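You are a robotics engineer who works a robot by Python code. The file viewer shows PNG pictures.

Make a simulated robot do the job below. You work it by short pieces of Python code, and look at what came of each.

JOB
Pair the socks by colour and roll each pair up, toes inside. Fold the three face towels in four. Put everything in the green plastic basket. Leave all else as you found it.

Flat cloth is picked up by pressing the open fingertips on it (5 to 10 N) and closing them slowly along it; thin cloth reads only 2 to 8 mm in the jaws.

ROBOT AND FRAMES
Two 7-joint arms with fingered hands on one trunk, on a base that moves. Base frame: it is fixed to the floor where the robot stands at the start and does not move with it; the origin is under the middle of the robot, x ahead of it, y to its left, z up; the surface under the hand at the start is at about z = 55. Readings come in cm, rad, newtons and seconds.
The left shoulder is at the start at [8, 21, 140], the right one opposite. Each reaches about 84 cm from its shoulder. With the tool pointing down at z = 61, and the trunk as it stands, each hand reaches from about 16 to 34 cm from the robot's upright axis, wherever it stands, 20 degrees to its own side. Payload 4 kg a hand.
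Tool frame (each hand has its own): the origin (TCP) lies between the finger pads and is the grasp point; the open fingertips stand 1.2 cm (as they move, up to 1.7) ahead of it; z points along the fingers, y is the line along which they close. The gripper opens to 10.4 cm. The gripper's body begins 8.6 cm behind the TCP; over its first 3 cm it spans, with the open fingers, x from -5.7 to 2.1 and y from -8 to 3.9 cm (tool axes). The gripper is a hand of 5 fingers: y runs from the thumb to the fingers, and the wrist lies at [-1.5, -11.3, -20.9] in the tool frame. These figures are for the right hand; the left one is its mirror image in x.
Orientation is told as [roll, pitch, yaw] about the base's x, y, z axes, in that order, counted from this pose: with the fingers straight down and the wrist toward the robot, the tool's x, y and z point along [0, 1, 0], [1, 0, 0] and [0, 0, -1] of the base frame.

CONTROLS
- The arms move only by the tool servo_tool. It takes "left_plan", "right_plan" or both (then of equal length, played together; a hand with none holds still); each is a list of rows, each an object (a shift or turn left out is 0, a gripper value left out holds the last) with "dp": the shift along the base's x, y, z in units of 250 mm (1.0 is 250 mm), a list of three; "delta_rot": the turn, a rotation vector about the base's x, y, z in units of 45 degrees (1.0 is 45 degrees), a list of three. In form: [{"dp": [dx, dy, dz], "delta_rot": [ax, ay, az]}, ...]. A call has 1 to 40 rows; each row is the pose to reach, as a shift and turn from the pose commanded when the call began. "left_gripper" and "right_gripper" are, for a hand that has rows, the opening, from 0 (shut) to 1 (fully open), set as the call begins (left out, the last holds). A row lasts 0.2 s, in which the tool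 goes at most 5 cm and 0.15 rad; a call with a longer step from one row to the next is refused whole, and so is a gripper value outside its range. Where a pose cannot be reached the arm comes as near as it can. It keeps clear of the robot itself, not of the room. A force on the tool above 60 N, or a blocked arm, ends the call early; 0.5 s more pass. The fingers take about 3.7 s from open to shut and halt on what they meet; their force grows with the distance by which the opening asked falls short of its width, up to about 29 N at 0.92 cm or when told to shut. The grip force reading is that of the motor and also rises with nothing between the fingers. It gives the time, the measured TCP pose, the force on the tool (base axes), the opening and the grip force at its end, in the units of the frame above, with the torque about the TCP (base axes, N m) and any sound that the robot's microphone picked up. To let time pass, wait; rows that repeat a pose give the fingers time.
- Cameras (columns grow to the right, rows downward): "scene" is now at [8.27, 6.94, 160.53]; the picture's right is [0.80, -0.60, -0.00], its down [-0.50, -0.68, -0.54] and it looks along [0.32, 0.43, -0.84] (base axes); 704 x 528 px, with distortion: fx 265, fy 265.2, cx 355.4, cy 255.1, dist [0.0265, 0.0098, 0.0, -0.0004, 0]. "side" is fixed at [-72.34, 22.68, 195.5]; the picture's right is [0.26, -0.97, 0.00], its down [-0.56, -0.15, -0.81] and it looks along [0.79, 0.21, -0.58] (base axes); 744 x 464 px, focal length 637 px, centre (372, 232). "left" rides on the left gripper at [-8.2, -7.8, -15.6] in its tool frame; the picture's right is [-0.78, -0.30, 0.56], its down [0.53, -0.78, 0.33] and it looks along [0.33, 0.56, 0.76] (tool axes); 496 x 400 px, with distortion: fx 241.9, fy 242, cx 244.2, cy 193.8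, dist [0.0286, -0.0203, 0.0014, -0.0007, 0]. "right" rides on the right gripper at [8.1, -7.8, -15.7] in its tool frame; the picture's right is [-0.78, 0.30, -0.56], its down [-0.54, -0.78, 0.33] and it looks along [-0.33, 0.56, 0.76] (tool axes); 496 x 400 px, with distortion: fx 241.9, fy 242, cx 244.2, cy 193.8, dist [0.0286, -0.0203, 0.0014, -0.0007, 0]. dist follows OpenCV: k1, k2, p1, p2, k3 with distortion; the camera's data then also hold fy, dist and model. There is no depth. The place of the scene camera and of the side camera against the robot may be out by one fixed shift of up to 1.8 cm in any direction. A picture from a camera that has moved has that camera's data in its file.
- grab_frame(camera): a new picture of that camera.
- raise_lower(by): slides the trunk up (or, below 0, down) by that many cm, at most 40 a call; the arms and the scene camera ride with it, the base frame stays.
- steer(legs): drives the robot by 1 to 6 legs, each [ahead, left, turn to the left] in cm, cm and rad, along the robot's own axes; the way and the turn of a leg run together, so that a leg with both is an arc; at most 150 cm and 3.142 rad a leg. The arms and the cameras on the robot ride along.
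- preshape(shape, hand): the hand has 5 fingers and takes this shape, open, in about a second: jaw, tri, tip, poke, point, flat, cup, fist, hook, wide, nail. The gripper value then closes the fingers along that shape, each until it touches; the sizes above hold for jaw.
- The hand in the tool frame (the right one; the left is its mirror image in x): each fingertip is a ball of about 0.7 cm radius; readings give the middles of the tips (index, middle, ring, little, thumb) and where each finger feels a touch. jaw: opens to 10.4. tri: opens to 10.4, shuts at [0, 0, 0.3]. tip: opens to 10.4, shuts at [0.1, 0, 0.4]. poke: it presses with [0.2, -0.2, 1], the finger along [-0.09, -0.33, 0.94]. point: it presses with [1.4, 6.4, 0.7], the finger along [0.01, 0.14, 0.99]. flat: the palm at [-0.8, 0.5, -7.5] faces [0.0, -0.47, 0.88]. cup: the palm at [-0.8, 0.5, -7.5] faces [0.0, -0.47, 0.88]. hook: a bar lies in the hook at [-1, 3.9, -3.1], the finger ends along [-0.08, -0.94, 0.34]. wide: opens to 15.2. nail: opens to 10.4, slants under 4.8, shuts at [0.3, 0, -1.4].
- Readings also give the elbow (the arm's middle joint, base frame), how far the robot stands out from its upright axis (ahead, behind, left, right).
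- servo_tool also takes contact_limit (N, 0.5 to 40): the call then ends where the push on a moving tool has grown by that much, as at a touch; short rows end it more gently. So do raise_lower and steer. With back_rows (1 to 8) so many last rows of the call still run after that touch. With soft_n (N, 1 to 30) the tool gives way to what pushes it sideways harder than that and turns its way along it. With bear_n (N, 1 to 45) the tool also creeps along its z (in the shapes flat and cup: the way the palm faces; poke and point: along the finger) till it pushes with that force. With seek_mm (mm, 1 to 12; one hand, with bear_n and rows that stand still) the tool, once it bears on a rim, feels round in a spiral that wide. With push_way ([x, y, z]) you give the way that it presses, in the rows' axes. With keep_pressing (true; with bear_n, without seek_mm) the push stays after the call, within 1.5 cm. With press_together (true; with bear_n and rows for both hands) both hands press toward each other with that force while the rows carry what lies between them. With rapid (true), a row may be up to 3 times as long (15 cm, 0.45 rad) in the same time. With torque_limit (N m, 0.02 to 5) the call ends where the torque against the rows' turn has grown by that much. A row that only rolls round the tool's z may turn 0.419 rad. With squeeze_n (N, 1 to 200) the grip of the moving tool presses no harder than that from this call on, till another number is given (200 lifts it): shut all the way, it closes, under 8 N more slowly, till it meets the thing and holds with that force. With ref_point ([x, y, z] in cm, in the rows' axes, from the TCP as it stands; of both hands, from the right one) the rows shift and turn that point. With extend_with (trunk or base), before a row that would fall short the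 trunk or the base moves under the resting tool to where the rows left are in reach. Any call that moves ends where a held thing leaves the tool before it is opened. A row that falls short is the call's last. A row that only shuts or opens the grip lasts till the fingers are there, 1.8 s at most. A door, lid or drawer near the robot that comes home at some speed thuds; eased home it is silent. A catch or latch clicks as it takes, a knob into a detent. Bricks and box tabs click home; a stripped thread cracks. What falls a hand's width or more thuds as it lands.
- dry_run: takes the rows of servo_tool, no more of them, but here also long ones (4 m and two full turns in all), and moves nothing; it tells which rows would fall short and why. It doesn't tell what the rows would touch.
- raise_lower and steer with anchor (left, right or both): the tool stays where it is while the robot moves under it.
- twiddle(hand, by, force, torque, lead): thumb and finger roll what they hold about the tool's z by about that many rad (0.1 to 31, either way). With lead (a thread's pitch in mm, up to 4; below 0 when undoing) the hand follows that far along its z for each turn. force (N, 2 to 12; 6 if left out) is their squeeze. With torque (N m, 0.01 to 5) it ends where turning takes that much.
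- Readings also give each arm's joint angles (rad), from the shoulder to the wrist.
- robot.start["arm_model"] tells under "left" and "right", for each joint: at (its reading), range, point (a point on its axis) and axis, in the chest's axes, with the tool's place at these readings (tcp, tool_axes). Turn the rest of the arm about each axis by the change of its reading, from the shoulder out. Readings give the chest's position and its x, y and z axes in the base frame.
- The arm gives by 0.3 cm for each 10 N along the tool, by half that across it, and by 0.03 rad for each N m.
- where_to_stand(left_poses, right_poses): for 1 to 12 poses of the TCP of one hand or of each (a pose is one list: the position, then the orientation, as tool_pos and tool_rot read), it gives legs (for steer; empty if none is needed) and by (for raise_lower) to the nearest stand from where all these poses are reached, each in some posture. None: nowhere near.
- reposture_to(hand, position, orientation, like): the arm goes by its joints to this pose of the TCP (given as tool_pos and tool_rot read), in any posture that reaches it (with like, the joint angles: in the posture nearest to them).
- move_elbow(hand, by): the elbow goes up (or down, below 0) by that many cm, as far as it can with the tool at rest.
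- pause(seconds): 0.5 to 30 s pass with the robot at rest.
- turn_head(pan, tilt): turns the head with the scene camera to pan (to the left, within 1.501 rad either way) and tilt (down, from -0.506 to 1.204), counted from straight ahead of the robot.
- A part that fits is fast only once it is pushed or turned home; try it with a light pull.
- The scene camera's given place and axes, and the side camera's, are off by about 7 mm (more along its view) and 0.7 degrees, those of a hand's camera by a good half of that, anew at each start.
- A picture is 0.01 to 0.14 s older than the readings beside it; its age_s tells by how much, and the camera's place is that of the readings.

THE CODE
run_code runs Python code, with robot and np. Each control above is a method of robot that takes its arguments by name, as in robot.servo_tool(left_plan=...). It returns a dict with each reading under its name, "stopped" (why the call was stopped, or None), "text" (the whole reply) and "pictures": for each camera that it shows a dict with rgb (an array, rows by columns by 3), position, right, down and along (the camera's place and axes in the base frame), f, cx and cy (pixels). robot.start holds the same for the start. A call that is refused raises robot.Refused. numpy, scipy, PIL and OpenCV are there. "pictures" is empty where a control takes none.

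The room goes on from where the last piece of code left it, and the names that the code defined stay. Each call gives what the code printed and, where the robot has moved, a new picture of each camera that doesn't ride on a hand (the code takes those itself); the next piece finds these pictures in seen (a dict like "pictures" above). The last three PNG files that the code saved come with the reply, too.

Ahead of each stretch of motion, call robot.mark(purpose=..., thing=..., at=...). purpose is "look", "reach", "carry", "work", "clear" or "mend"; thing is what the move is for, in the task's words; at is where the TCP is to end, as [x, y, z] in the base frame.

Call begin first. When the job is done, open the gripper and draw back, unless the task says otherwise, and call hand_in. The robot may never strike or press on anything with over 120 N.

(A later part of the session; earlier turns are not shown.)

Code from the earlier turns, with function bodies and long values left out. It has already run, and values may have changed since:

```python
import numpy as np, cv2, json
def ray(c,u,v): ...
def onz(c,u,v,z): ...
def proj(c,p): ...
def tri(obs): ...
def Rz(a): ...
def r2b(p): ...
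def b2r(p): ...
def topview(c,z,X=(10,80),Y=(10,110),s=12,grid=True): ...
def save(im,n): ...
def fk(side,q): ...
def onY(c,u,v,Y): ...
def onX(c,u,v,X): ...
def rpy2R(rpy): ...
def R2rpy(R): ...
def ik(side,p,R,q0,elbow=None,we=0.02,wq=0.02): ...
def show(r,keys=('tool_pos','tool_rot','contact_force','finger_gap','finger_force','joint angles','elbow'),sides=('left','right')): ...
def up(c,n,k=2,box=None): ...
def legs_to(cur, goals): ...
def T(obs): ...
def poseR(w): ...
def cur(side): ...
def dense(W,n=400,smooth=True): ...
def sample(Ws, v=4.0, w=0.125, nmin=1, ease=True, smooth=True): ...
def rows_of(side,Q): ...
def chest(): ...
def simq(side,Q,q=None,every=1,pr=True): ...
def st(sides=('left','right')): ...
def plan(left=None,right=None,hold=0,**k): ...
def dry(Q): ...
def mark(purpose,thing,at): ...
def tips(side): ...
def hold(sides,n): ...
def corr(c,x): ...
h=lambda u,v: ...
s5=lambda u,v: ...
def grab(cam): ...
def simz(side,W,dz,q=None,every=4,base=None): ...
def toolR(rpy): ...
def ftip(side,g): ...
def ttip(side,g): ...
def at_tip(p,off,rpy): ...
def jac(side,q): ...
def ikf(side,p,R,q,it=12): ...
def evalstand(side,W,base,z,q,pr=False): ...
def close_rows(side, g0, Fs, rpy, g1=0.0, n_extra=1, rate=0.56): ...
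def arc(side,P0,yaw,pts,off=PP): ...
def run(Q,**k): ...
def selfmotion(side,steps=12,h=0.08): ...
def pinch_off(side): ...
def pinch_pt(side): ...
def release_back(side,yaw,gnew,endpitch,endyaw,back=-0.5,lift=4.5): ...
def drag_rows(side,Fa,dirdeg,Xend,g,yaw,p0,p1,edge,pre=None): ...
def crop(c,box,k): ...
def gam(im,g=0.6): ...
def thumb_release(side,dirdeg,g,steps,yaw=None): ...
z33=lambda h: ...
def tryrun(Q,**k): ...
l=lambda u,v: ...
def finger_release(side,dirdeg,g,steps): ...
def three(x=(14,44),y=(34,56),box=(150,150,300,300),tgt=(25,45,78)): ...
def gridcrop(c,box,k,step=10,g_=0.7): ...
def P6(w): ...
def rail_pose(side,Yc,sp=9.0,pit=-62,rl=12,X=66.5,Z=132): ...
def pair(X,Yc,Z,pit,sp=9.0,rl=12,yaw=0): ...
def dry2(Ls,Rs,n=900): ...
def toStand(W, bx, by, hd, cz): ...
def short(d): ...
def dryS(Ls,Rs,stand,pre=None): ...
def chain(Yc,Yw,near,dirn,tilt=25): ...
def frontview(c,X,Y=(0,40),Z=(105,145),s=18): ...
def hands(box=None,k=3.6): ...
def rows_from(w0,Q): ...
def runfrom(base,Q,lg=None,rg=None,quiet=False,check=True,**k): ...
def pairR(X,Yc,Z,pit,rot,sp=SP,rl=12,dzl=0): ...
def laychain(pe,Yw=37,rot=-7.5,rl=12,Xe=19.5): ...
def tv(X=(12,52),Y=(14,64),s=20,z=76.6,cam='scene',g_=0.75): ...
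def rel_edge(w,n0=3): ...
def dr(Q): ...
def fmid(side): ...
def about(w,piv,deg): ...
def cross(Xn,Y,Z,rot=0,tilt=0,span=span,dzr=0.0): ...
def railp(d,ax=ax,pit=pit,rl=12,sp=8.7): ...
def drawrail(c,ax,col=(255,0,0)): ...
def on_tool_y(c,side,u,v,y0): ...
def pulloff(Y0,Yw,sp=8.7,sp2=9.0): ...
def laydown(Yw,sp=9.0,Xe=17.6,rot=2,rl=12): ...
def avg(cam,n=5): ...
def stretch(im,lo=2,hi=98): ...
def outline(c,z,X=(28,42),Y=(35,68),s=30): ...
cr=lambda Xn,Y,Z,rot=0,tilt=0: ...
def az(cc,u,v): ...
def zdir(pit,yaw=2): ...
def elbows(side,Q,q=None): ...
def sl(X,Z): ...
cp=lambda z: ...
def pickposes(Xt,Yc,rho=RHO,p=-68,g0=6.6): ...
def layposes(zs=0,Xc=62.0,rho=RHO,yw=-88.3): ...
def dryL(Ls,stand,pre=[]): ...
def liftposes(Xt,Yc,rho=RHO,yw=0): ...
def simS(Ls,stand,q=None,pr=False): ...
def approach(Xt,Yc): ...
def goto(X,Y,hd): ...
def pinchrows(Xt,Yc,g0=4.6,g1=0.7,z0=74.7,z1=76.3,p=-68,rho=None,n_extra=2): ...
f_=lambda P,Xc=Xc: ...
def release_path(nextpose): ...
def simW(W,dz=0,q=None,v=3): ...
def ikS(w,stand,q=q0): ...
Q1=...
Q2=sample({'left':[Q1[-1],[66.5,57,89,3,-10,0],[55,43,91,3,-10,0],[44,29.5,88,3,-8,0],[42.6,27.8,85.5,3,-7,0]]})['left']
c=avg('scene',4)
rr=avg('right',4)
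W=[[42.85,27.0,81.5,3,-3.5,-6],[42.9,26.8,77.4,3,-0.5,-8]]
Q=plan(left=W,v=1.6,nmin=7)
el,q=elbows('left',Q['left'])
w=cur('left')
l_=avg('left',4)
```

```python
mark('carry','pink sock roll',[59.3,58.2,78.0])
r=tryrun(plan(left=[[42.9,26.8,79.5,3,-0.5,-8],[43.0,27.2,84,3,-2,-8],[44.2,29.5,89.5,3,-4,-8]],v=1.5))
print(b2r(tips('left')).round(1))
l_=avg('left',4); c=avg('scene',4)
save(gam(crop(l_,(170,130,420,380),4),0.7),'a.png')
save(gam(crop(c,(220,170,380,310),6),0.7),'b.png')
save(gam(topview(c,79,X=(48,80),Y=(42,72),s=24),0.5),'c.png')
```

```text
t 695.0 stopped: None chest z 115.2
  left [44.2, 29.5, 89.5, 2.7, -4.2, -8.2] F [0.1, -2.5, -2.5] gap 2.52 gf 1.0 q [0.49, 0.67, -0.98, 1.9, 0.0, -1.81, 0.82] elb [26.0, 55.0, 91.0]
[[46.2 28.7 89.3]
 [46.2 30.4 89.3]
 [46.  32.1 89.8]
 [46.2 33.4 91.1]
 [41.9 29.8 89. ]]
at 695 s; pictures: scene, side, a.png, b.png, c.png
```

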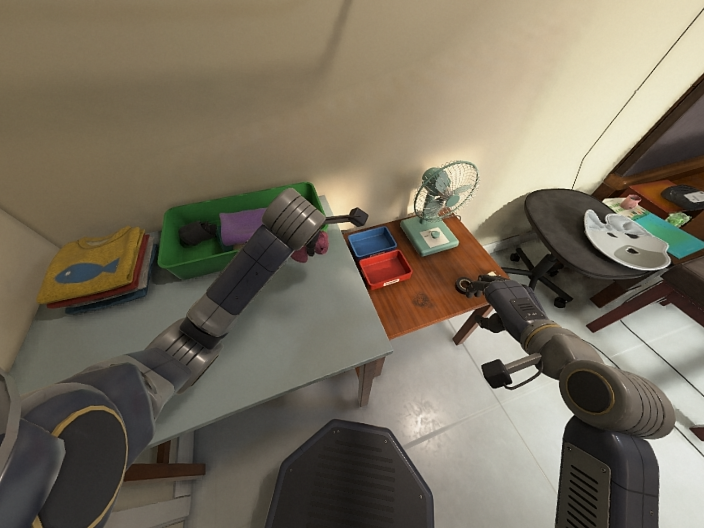

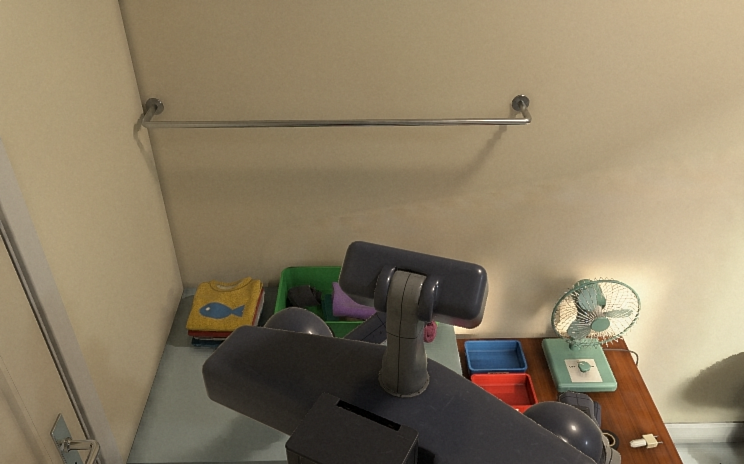

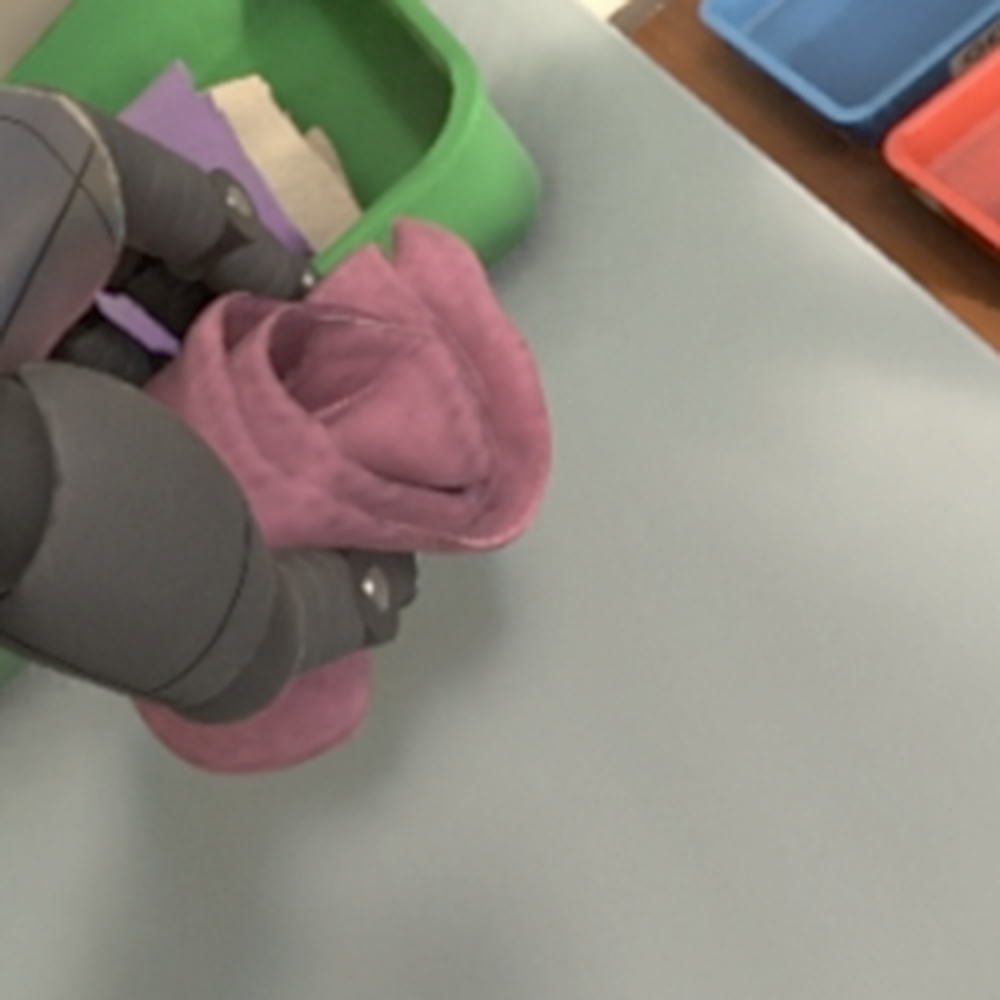

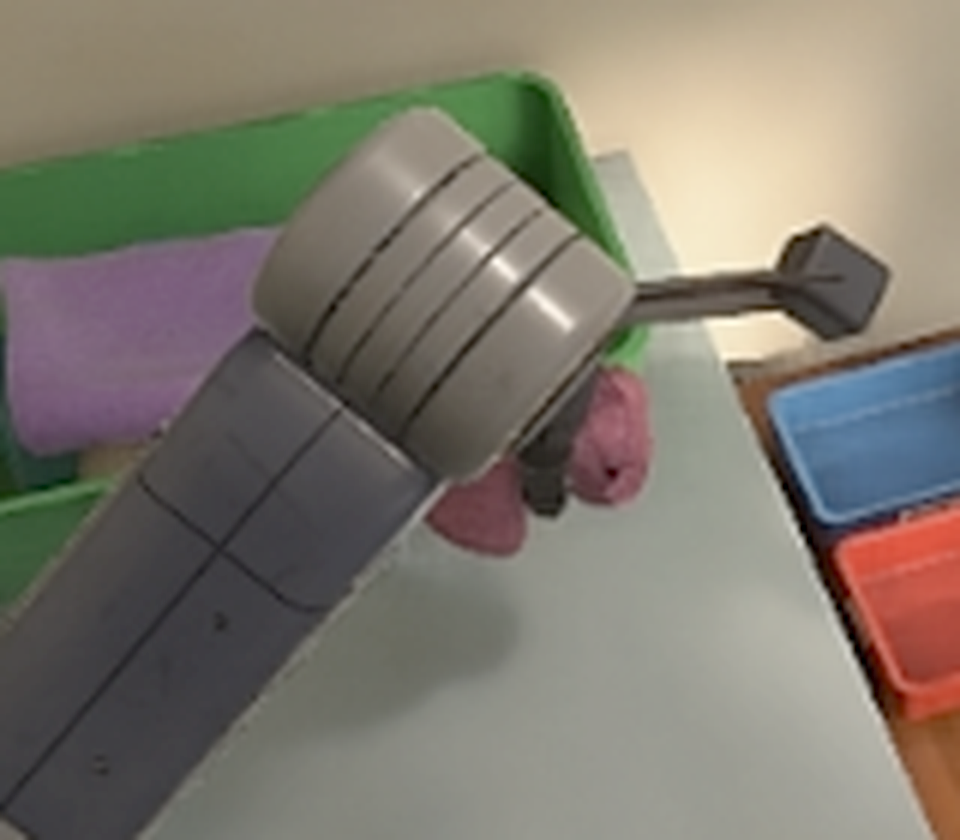

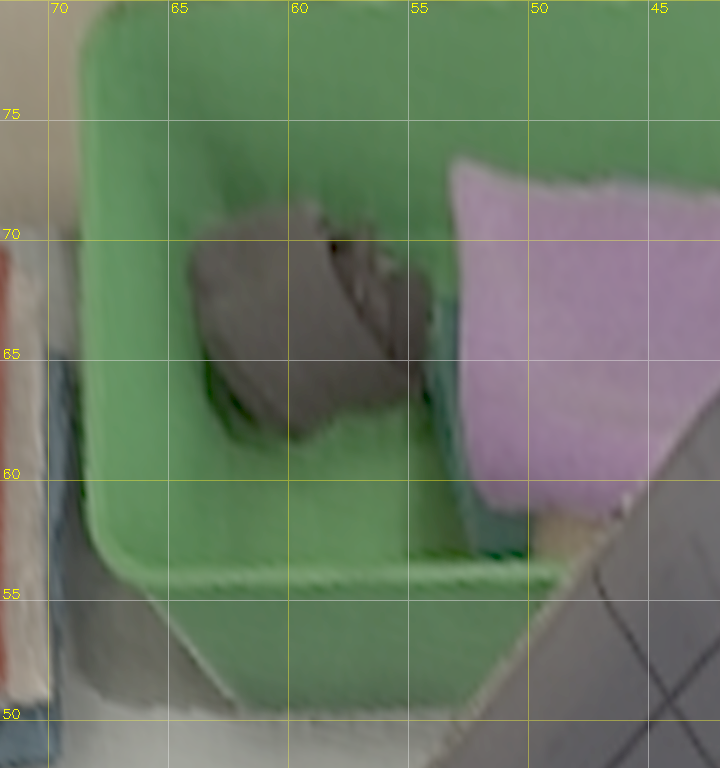

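```python
W=[[48,37,91,3,-4,-8],[55.5,51,91,3,-1,-7],[59.0,57.5,88.3,3,2,-6],[59.4,58.2,85.5,3,3,-6]]
Q=plan(left=W,v=3); el,q=elbows('left',Q['left']); print(el[::2].round(0),q.round(2))
r=tryrun(Q)
print(b2r(tips('left')).round(1))
l_=avg('left',4); c=avg('scene',4)
save(gam(cv2.resize(l_['rgb'],None,fx=2,fy=2,interpolation=cv2.INTER_CUBIC),0.6),'a.png')
save(gam(topview(l_,83.5,X=(46,78),Y=(42,72),s=26),0.6),'b.png')
save(gam(topview(l_,78,X=(46,78),Y=(42,72),s=26),0.6),'c.png')
```

```text
[[25. 55. 91.]
 [25. 58. 91.]
 [24. 60. 91.]
 [23. 62. 91.]
 [24. 63. 92.]
 [24. 65. 93.]
 [24. 65. 93.]] [ 1.08  0.77 -0.7   1.43  0.45 -1.42  0.03]
t 698.7 stopped: None chest z 115.15
  left [59.4, 58.3, 85.4, 3.2, 3.1, -6.0] F [0.7, -1.8, 0.4] gap 2.41 gf 0.2 q [1.09, 0.77, -0.71, 1.44, 0.44, -1.43, 0.03] elb [23.0, 65.0, 92.0]
[[61.2 57.4 84.8]
 [61.1 59.2 85. ]
 [61.  60.9 85.5]
 [61.3 62.2 86.7]
 [57.2 58.4 85.3]]
at 699 s; pictures: scene, side, a.png, b.png, c.png
```

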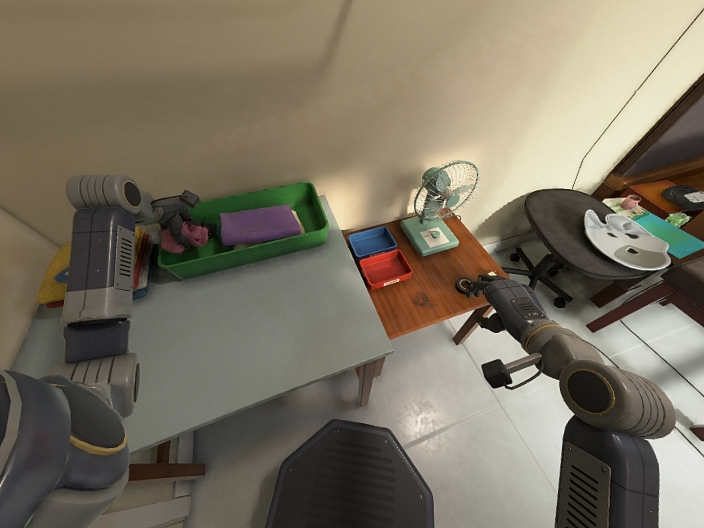

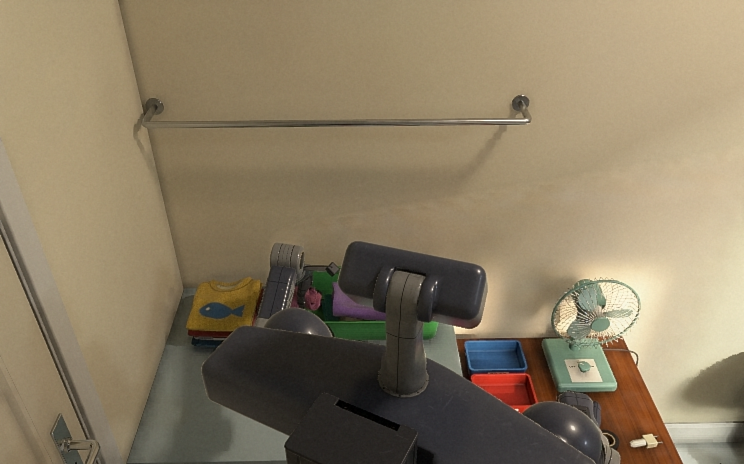

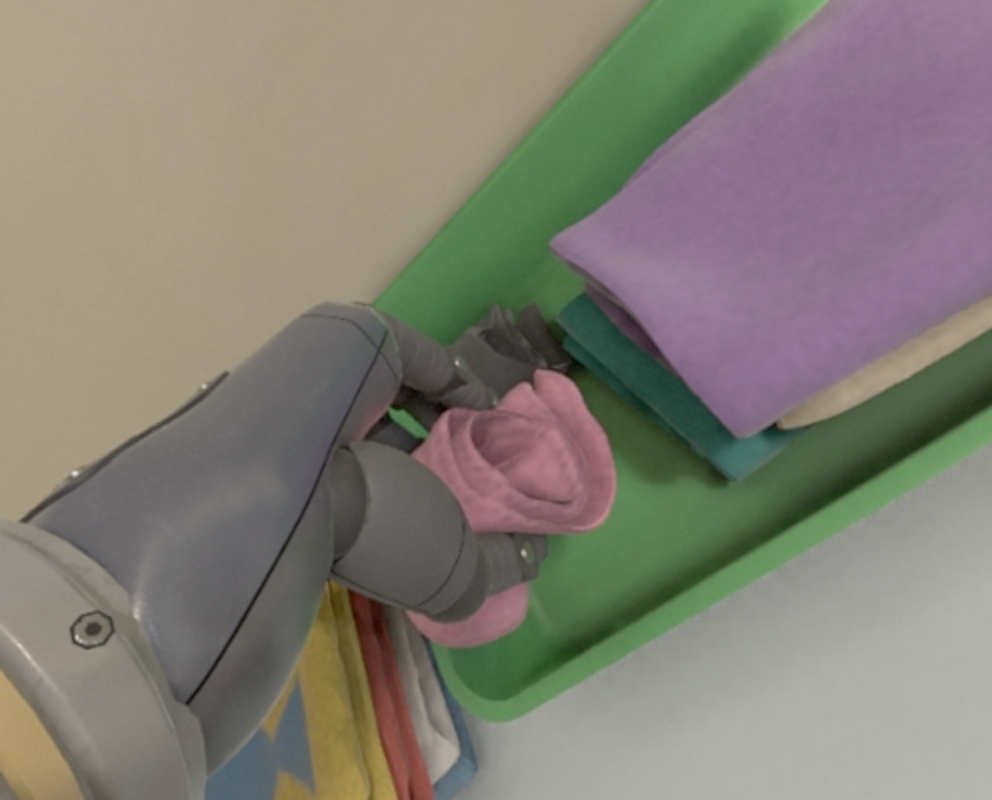

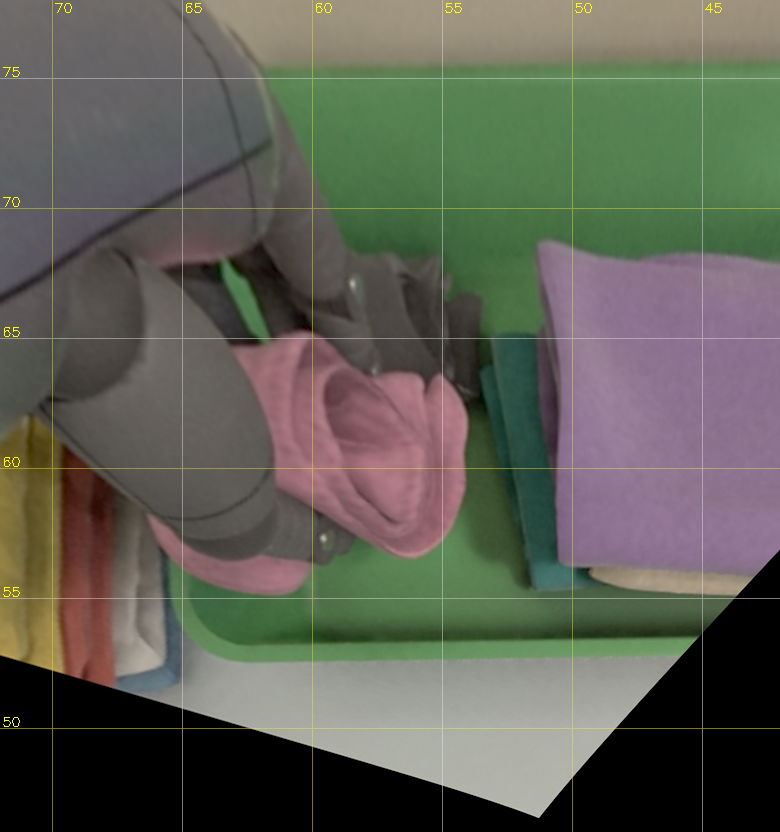

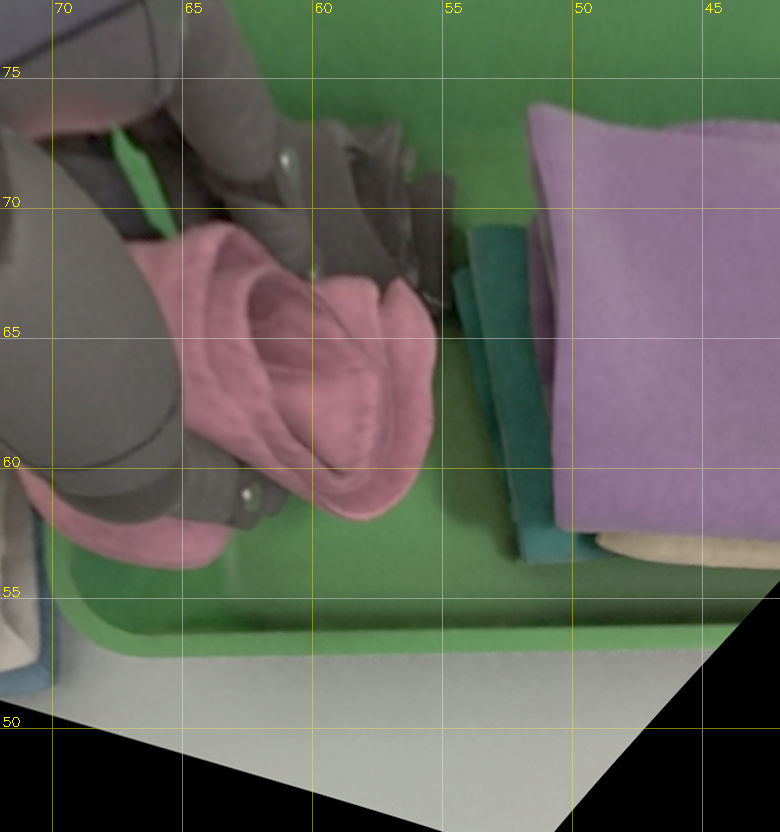

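```python
r=tryrun(plan(left=[[59.8,57.95,82,3,3,-5],[59.9,57.9,78.1,3,3,-5]],v=1.5))
print(b2r(tips('left')).round(1)); print([l for l in r['text'].split('\n') if 'touch' in l])
l0=avg('left',3)
if not r['stopped']:
    mark('clear','pink sock roll',[59.9,57.9,88])
    r=run(hold(['left'],9),lg=7.3)
    print(b2r(tips('left')).round(1))
l_=avg('left',4); c=avg('scene',4)
save(np.hstack([gam(crop(x_,(170,130,400,380),3.4),0.55) for x_ in (l0,l_)]),'a.png')
save(gam(crop(c,(120,180,280,300),6),0.6),'b.png')
```

```text
t 702.6 stopped: None chest z 115.12
  left [59.9, 57.9, 78.2, 3.0, 2.9, -4.8] F [0.5, -0.9, -0.7] gap 2.41 gf 0.9 q [1.09, 0.66, -0.75, 1.33, 0.38, -1.23, 0.04] elb [21.0, 64.0, 90.0]
[[61.7 57.1 77.6]
 [61.6 58.8 77.8]
 [61.3 60.6 78.3]
 [61.7 61.8 79.5]
 [57.7 58.  78. ]]
[]
t 705.1 stopped: None chest z 115.12
  left [59.9, 57.8, 78.1, 2.9, 2.9, -4.8] F [0.3, -0.7, -0.9] gap 7.22 gf 0.2 q [1.09, 0.66, -0.75, 1.34, 0.37, -1.23, 0.04] elb [21.0, 64.0, 90.0]
[[64.2 56.9 77.5]
 [64.3 58.6 77.6]
 [64.5 60.2 78.1]
 [64.9 61.5 79.5]
 [55.4 58.2 78. ]]
at 705 s; pictures: scene, side, a.png, b.png
```

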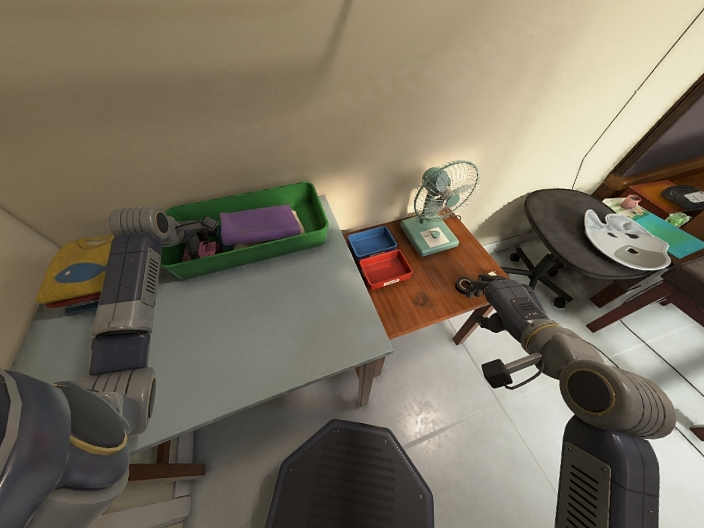

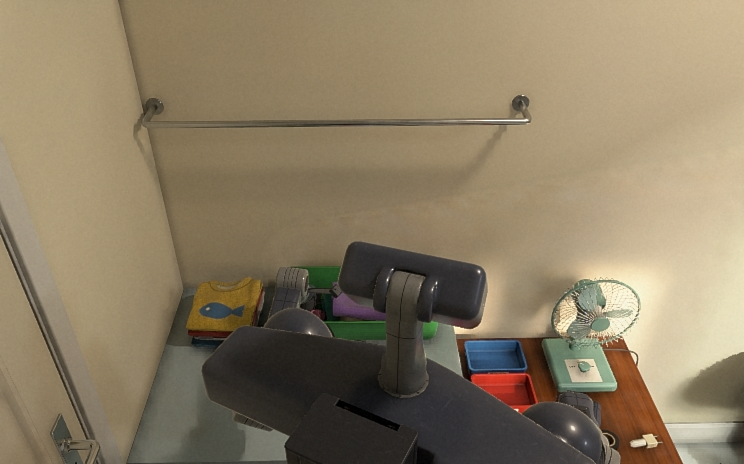

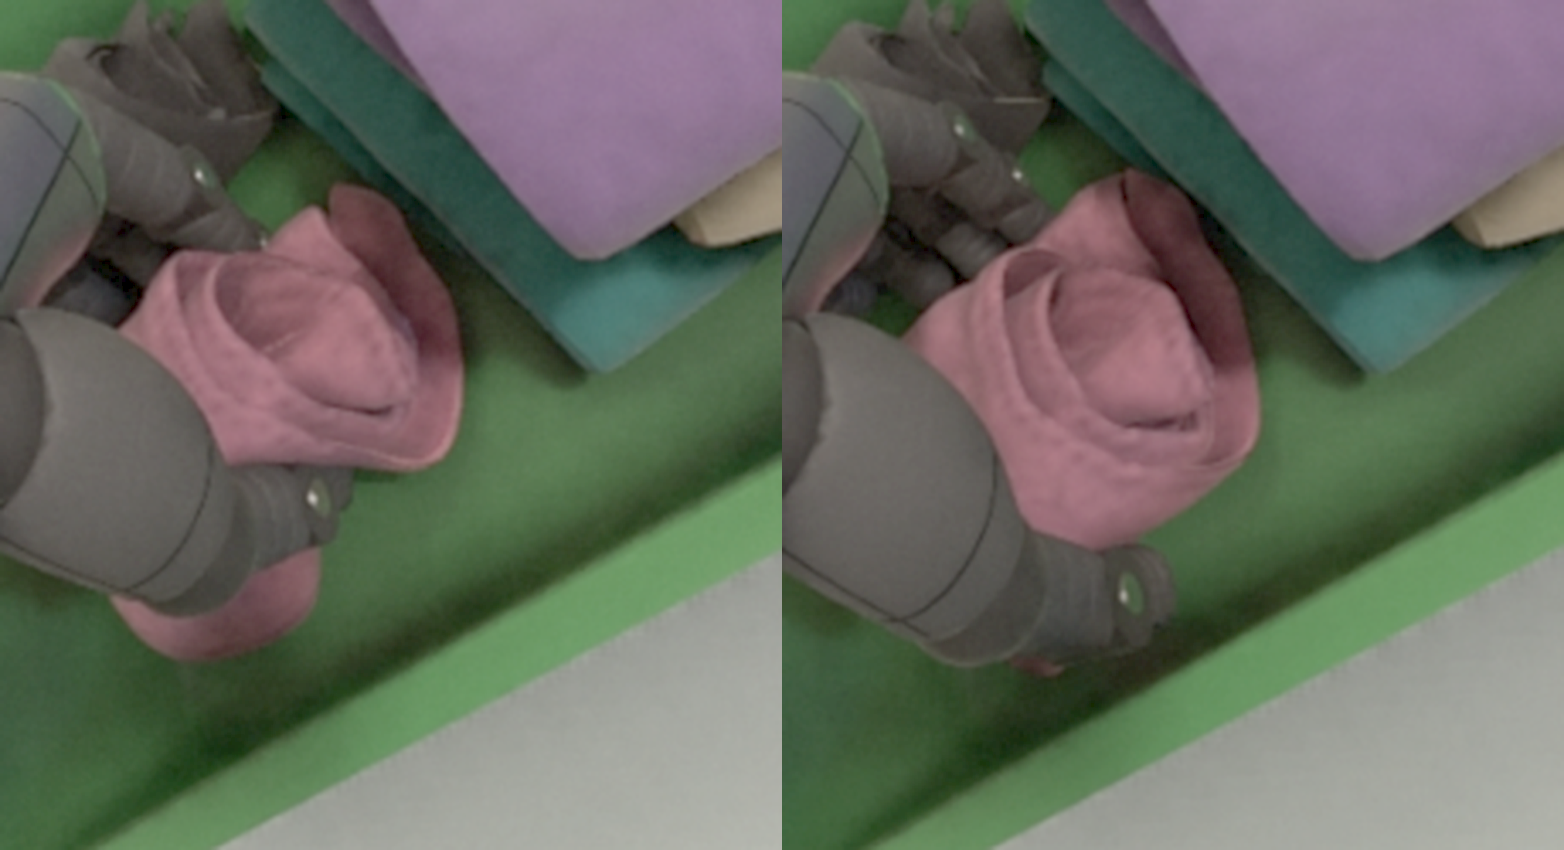

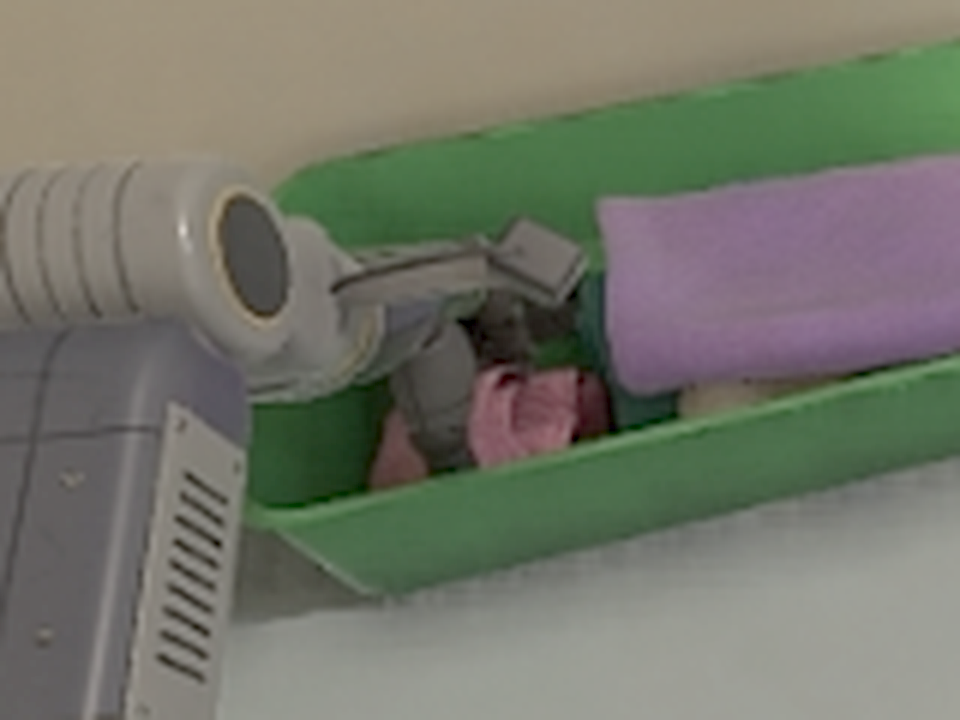

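```python
Q1=np.array([[59.95,57.75,78.4,3,3,-5],[60.0,57.6,79.0,3,3,-5],[60.0,57.45,80.1,3,3,-5],[60.0,57.3,81.7,3,2.5,-5],[60.0,57.2,83.9,3,2,-5]])
Q2=sample({'left':[Q1[-1],[59.5,57.2,88.5,3,0,-4],[56.5,58.5,94,3,-3,-2]]},v=3.2)['left']
r=tryrun({'left':np.vstack([Q1,Q2])},lg=7.9)
l_=avg('left',5); c=avg('scene',5); s_=avg('side',5)
save(gam(crop(l_,(190,90,440,340),4),0.5),'a.png')
save(gam(crop(c,(140,170,350,300),5),0.55),'b.png')
save(gam(topview(l_,82.5,X=(48,80),Y=(20,68),s=22),0.6),'c.png')
```

```text
t 707.5 stopped: None chest z 115.19
  left [56.5, 58.6, 94.0, 3.3, -2.8, -2.0] F [0.8, -0.1, -2.6] gap 7.79 gf 0.1 q [1.13, 0.82, -0.66, 1.7, 0.44, -1.62, 0.15] elb [24.0, 66.0, 94.0]
at 708 s; pictures: scene, side, a.png, b.png, c.png
```

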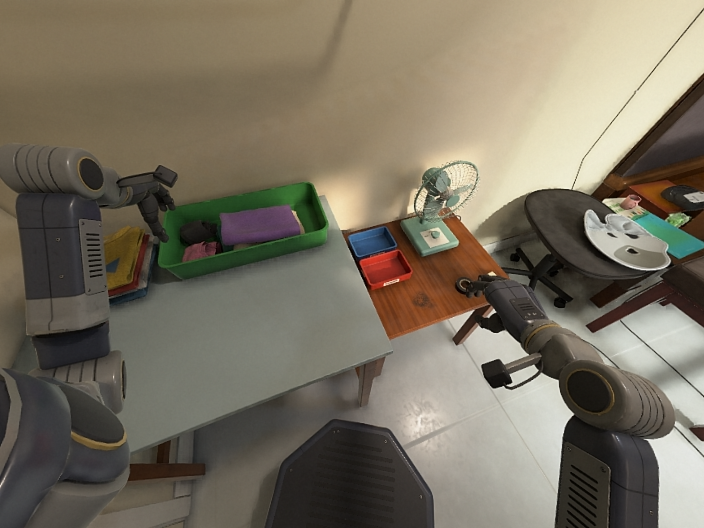

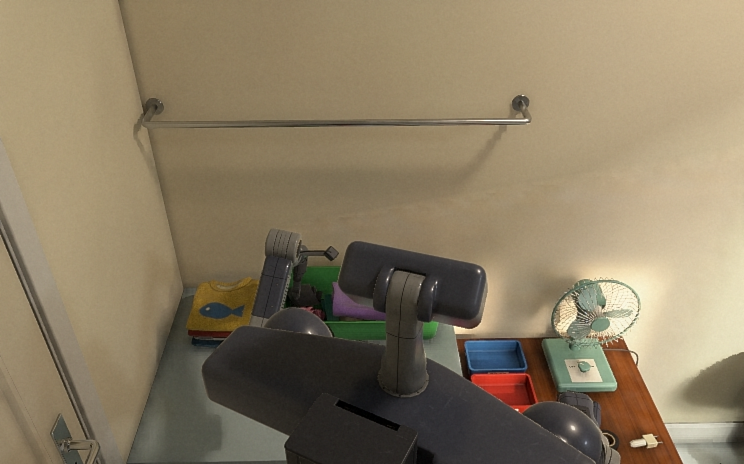

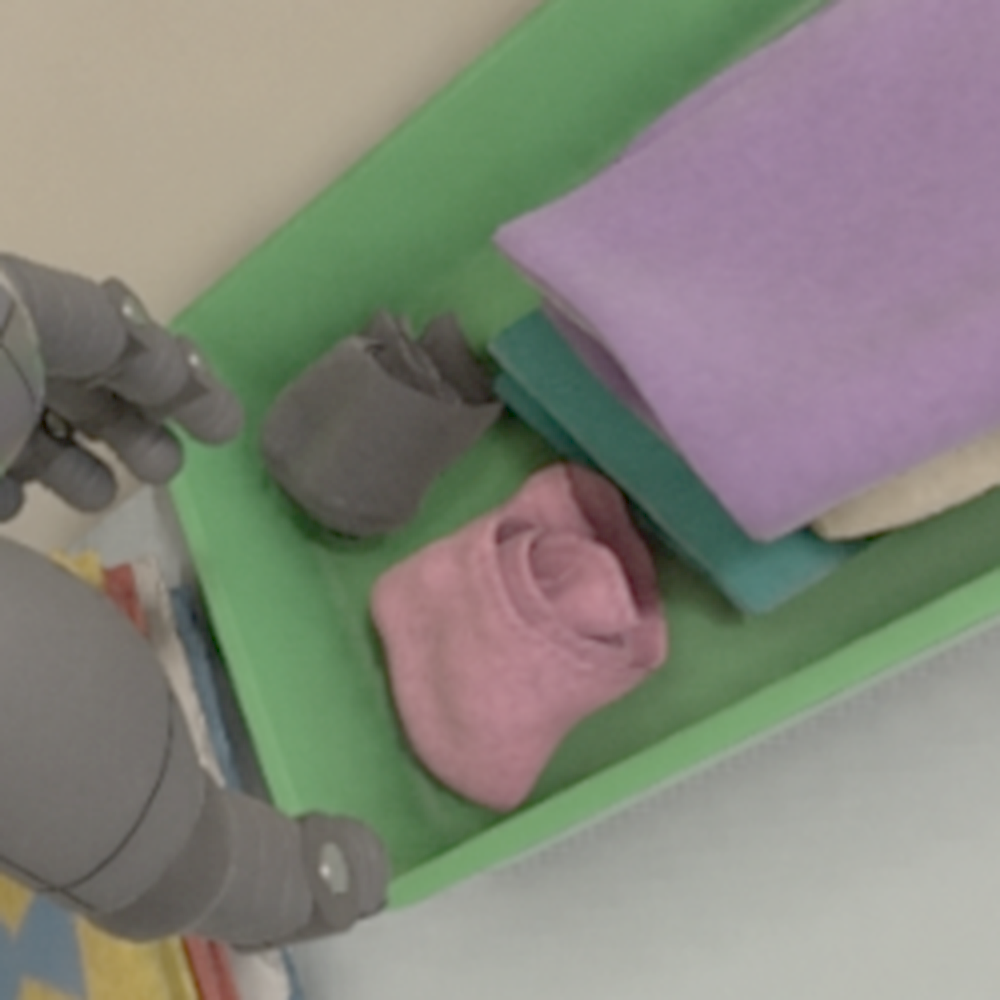

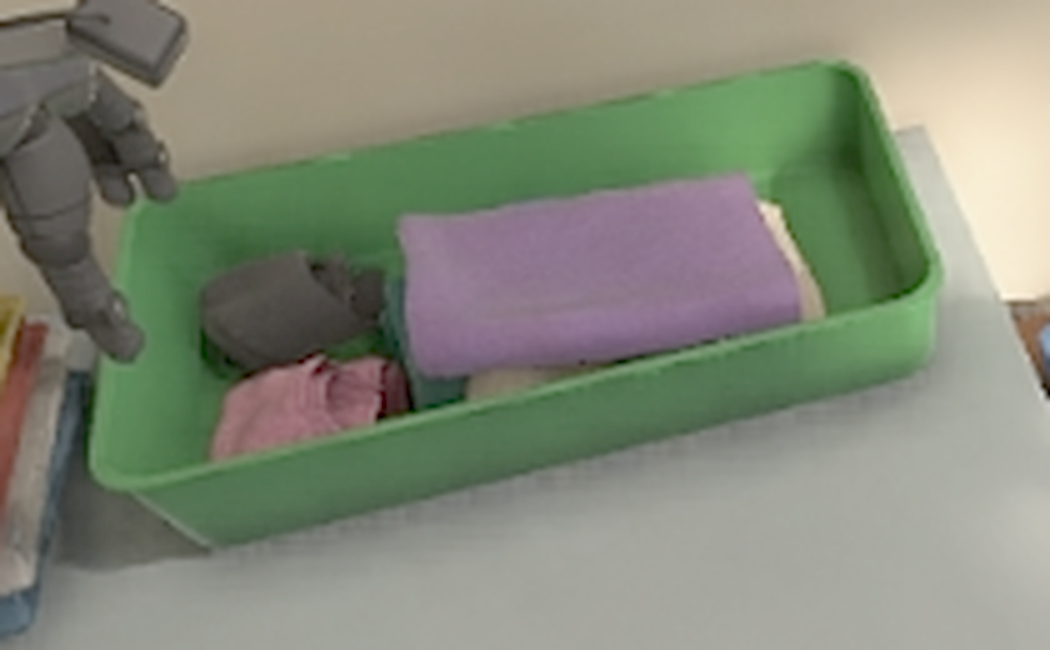

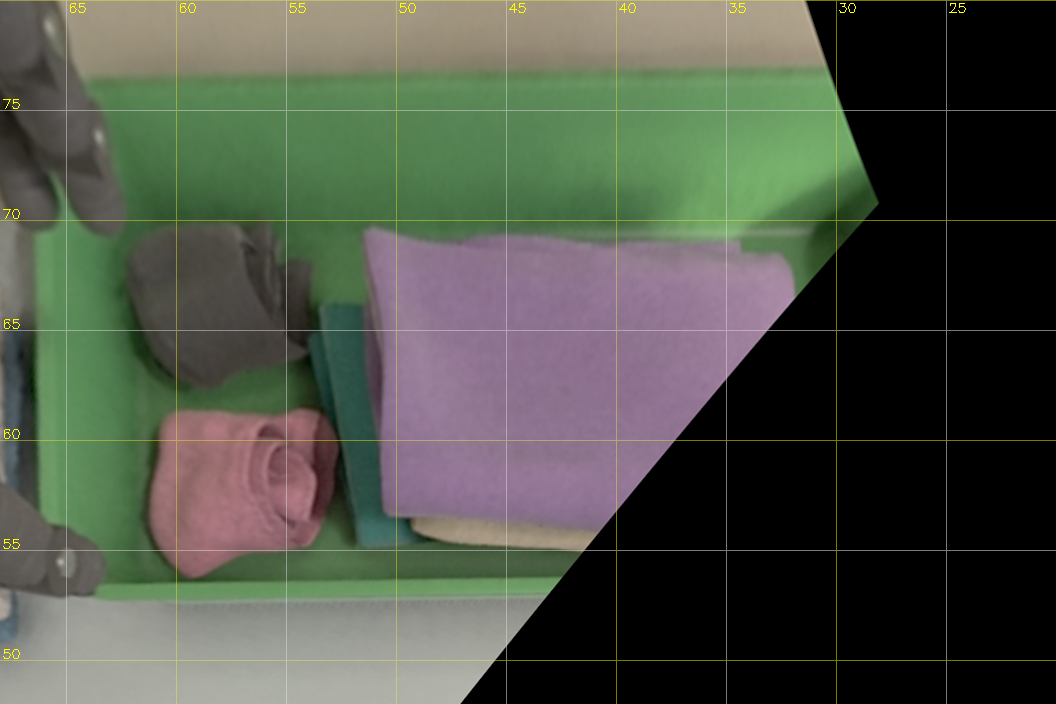

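```python
mark('clear','green plastic basket',[32,54,95])
wr=cur('right')
Q=plan(left=[[46,57,96.5,2,-8,-10],[32,54,95,0,-14,-20]],v=2.6)
Q['right']=np.array([wr]*len(Q['left']))
el,q=elbows('left',Q['left']); print(el[::2].round(0),q.round(2))
r=tryrun(Q,lg=10.4,rg=10.4)
c=avg('scene',5); s_=avg('side',5); l_=avg('left',5)
s0=robot.start['pictures']['side']['rgb']
save(np.vstack([cv2.resize(x_[200:464],None,fx=1.9,fy=1.9,interpolation=cv2.INTER_CUBIC) for x_ in (s0,s_['rgb'])]),'a.png')
save(gam(crop(c,(20,150,520,400),2.6),0.7),'b.png')
save(gam(cv2.resize(l_['rgb'],None,fx=2,fy=2,interpolation=cv2.INTER_CUBIC),0.7),'c.png')
```

```text
[[23. 66. 93.]
 [20. 66. 92.]
 [17. 65. 90.]
 [14. 63. 88.]
 [10. 59. 86.]
 [ 7. 54. 85.]] [ 1.71  0.1  -0.53  2.57  0.87 -1.93 -0.43]
NOT RUN: left hand would fall short: row 10, 11 (row 10: the arm would meet the robot's body; short by 1.6 cm and 0.017 rad; the last pose is in reach with the trunk moved by 5.0 cm; with extend_with the robot looks for a place from which the rows are in reach)
left fingertips at the last pose, as now bent (base frame): [[21.7, 59.3, 95.7], [21.8, 61.0, 95.7], [22.0, 62.7, 96.1], [21.8, 64.1, 97.6], [12.7, 60.7, 93.5]]
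right fingertips at the last pose, as now bent (base frame): [[20.3, 7.1, 88.7], [20.6
at 708 s; pictures: scene, side, a.png, b.png, c.png
```

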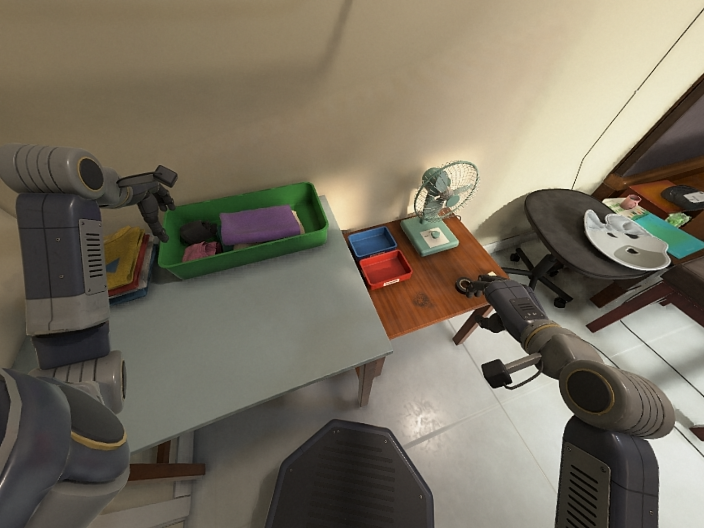

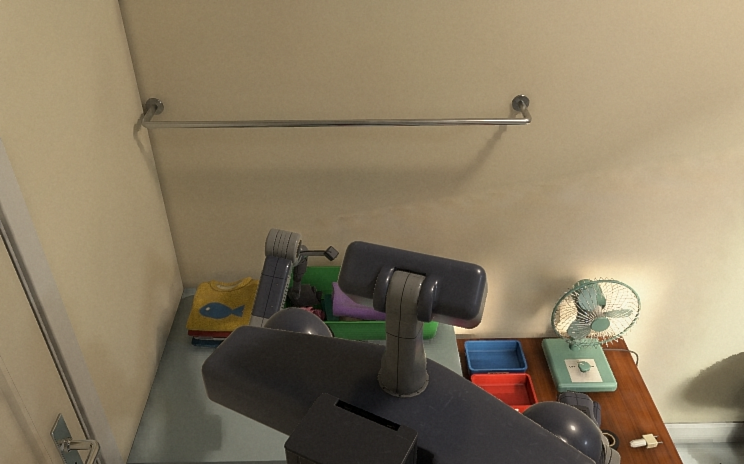

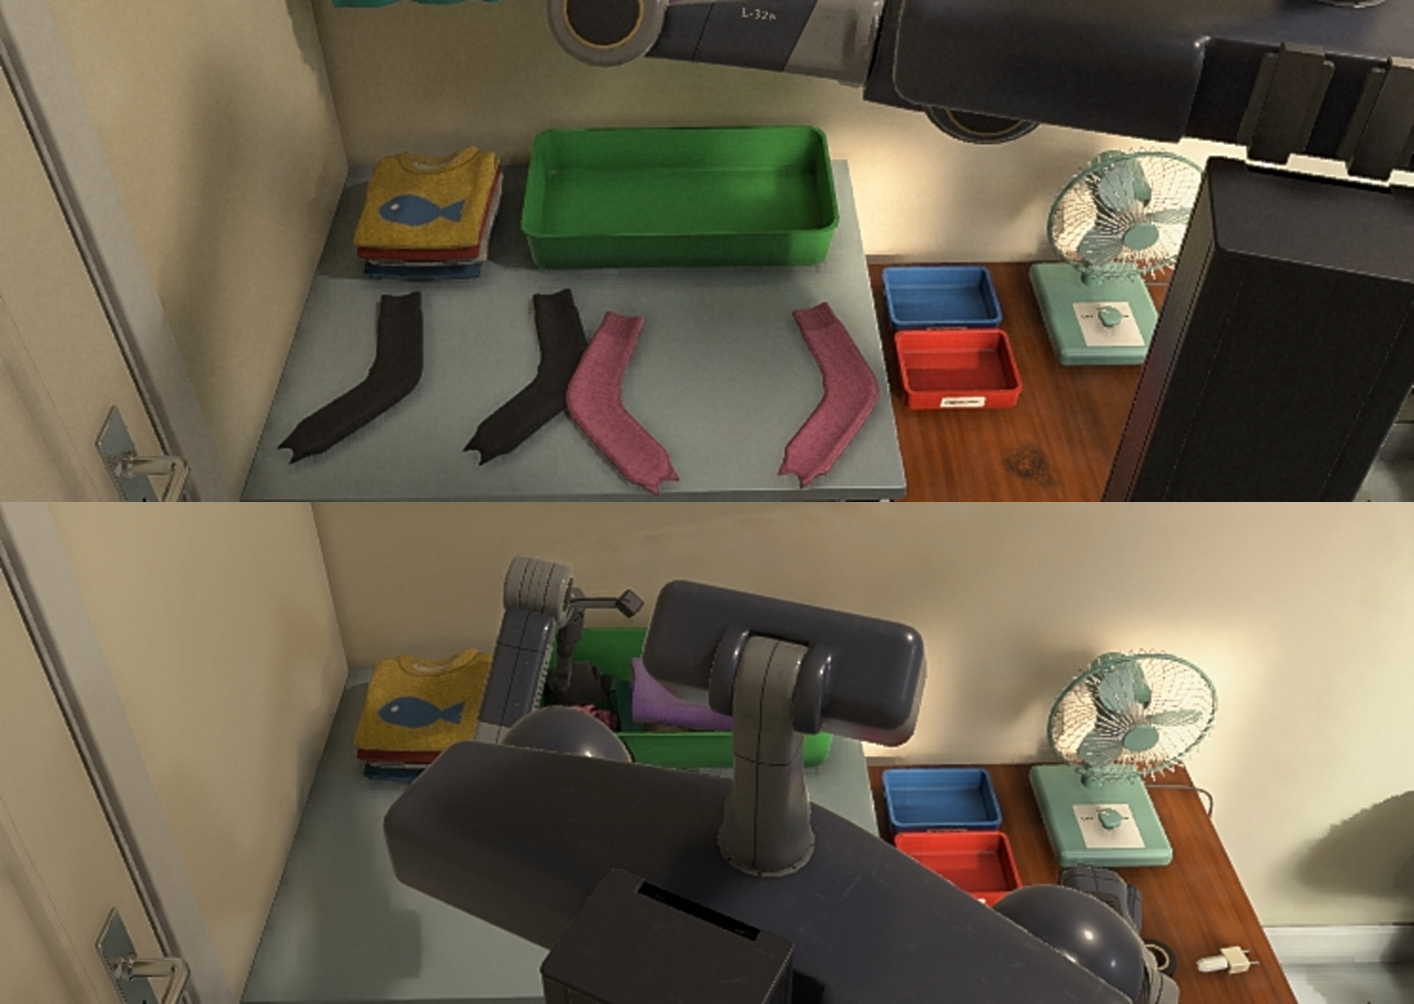

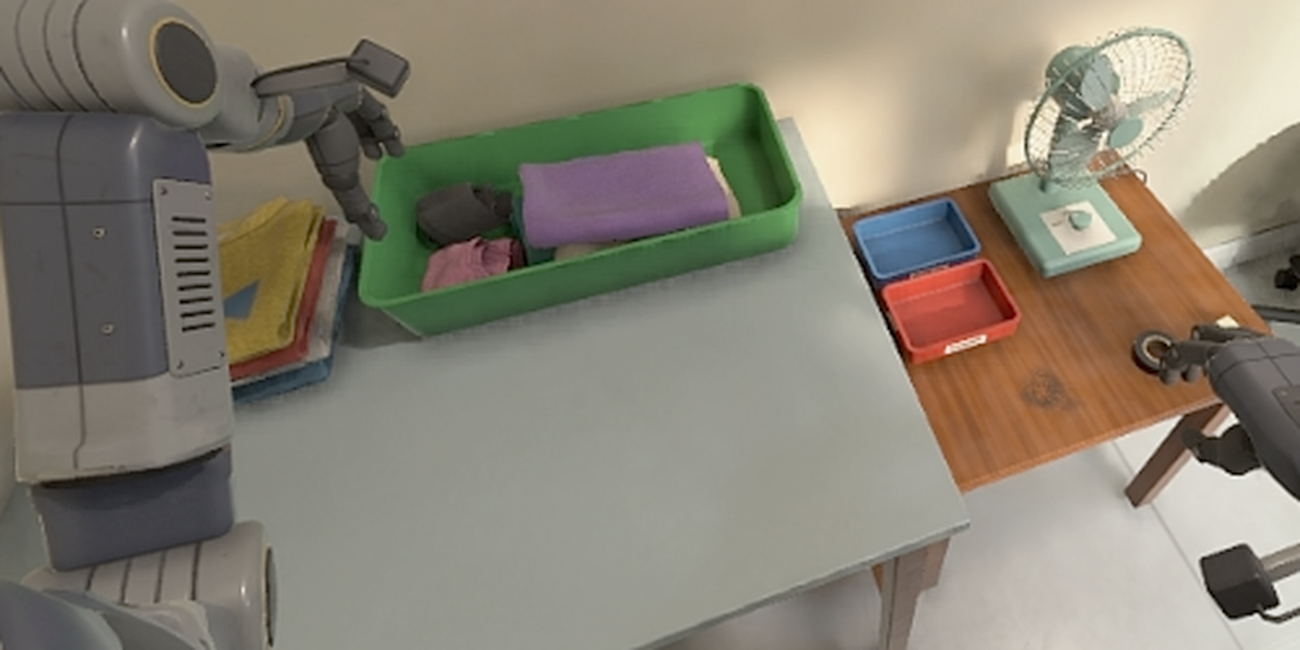

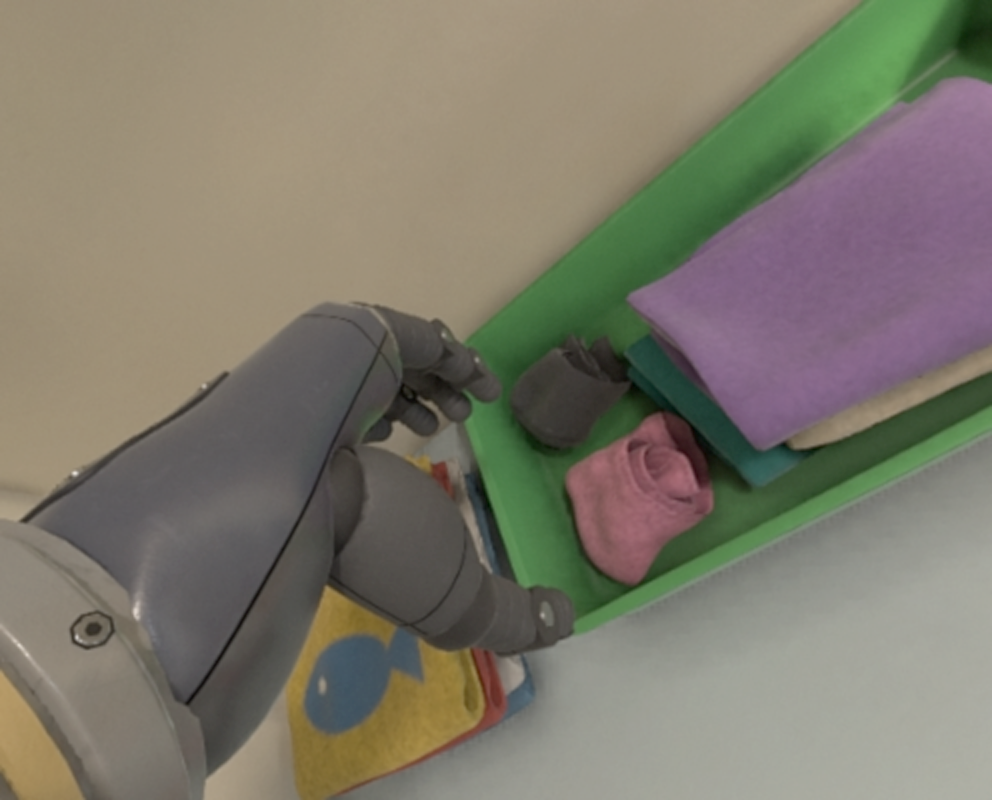

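```python
mark('clear','green plastic basket',[36,40,96])
wr=cur('right')
Q=plan(left=[[47,51,96.5,2,-9,-8],[36,40,96,0,-16,-14]],v=2.6)
Q['right']=np.array([wr]*len(Q['left']))
el,q=elbows('left',Q['left']); print(el[::2].round(0),q.round(2))
r=tryrun(Q,lg=10.4,rg=10.4)
c=avg('scene',5); s_=avg('side',5); l_=avg('left',5)
save(gam(crop(c,(20,150,520,400),2.6),0.7),'b.png')
save(gam(cv2.resize(l_['rgb'],None,fx=2,fy=2,interpolation=cv2.INTER_CUBIC),0.7),'c.png')
save(gam(topview(l_,82,X=(48,80),Y=(18,68),s=20),0.6),'a.png')
```

```text
[[23. 66. 93.]
 [22. 65. 92.]
 [20. 64. 90.]
 [19. 63. 89.]
 [17. 61. 88.]
 [15. 59. 87.]] [ 0.99  0.31 -1.11  2.53 -0.08 -1.81  0.4 ]
NOT RUN: left hand would fall short: row 11, 12 (row 11: the arm would meet the robot's body; short by 0.3 cm and 0.0 rad; the last pose is in reach with the trunk moved by 5.0 cm; with extend_with the robot looks for a place from which the rows are in reach)
left fingertips at the last pose, as now bent (base frame): [[29.2, 47.3, 96.9], [29.1, 49.0, 96.9], [29.1, 50.7, 97.3], [28.8, 52.1, 98.7], [20.2, 47.8, 94.4]]
right fingertips at the last pose, as now bent (base frame): [[20.3, 7.1, 88.7], [20.6,
at 708 s; pictures: scene, side, b.png, c.png, a.png
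```

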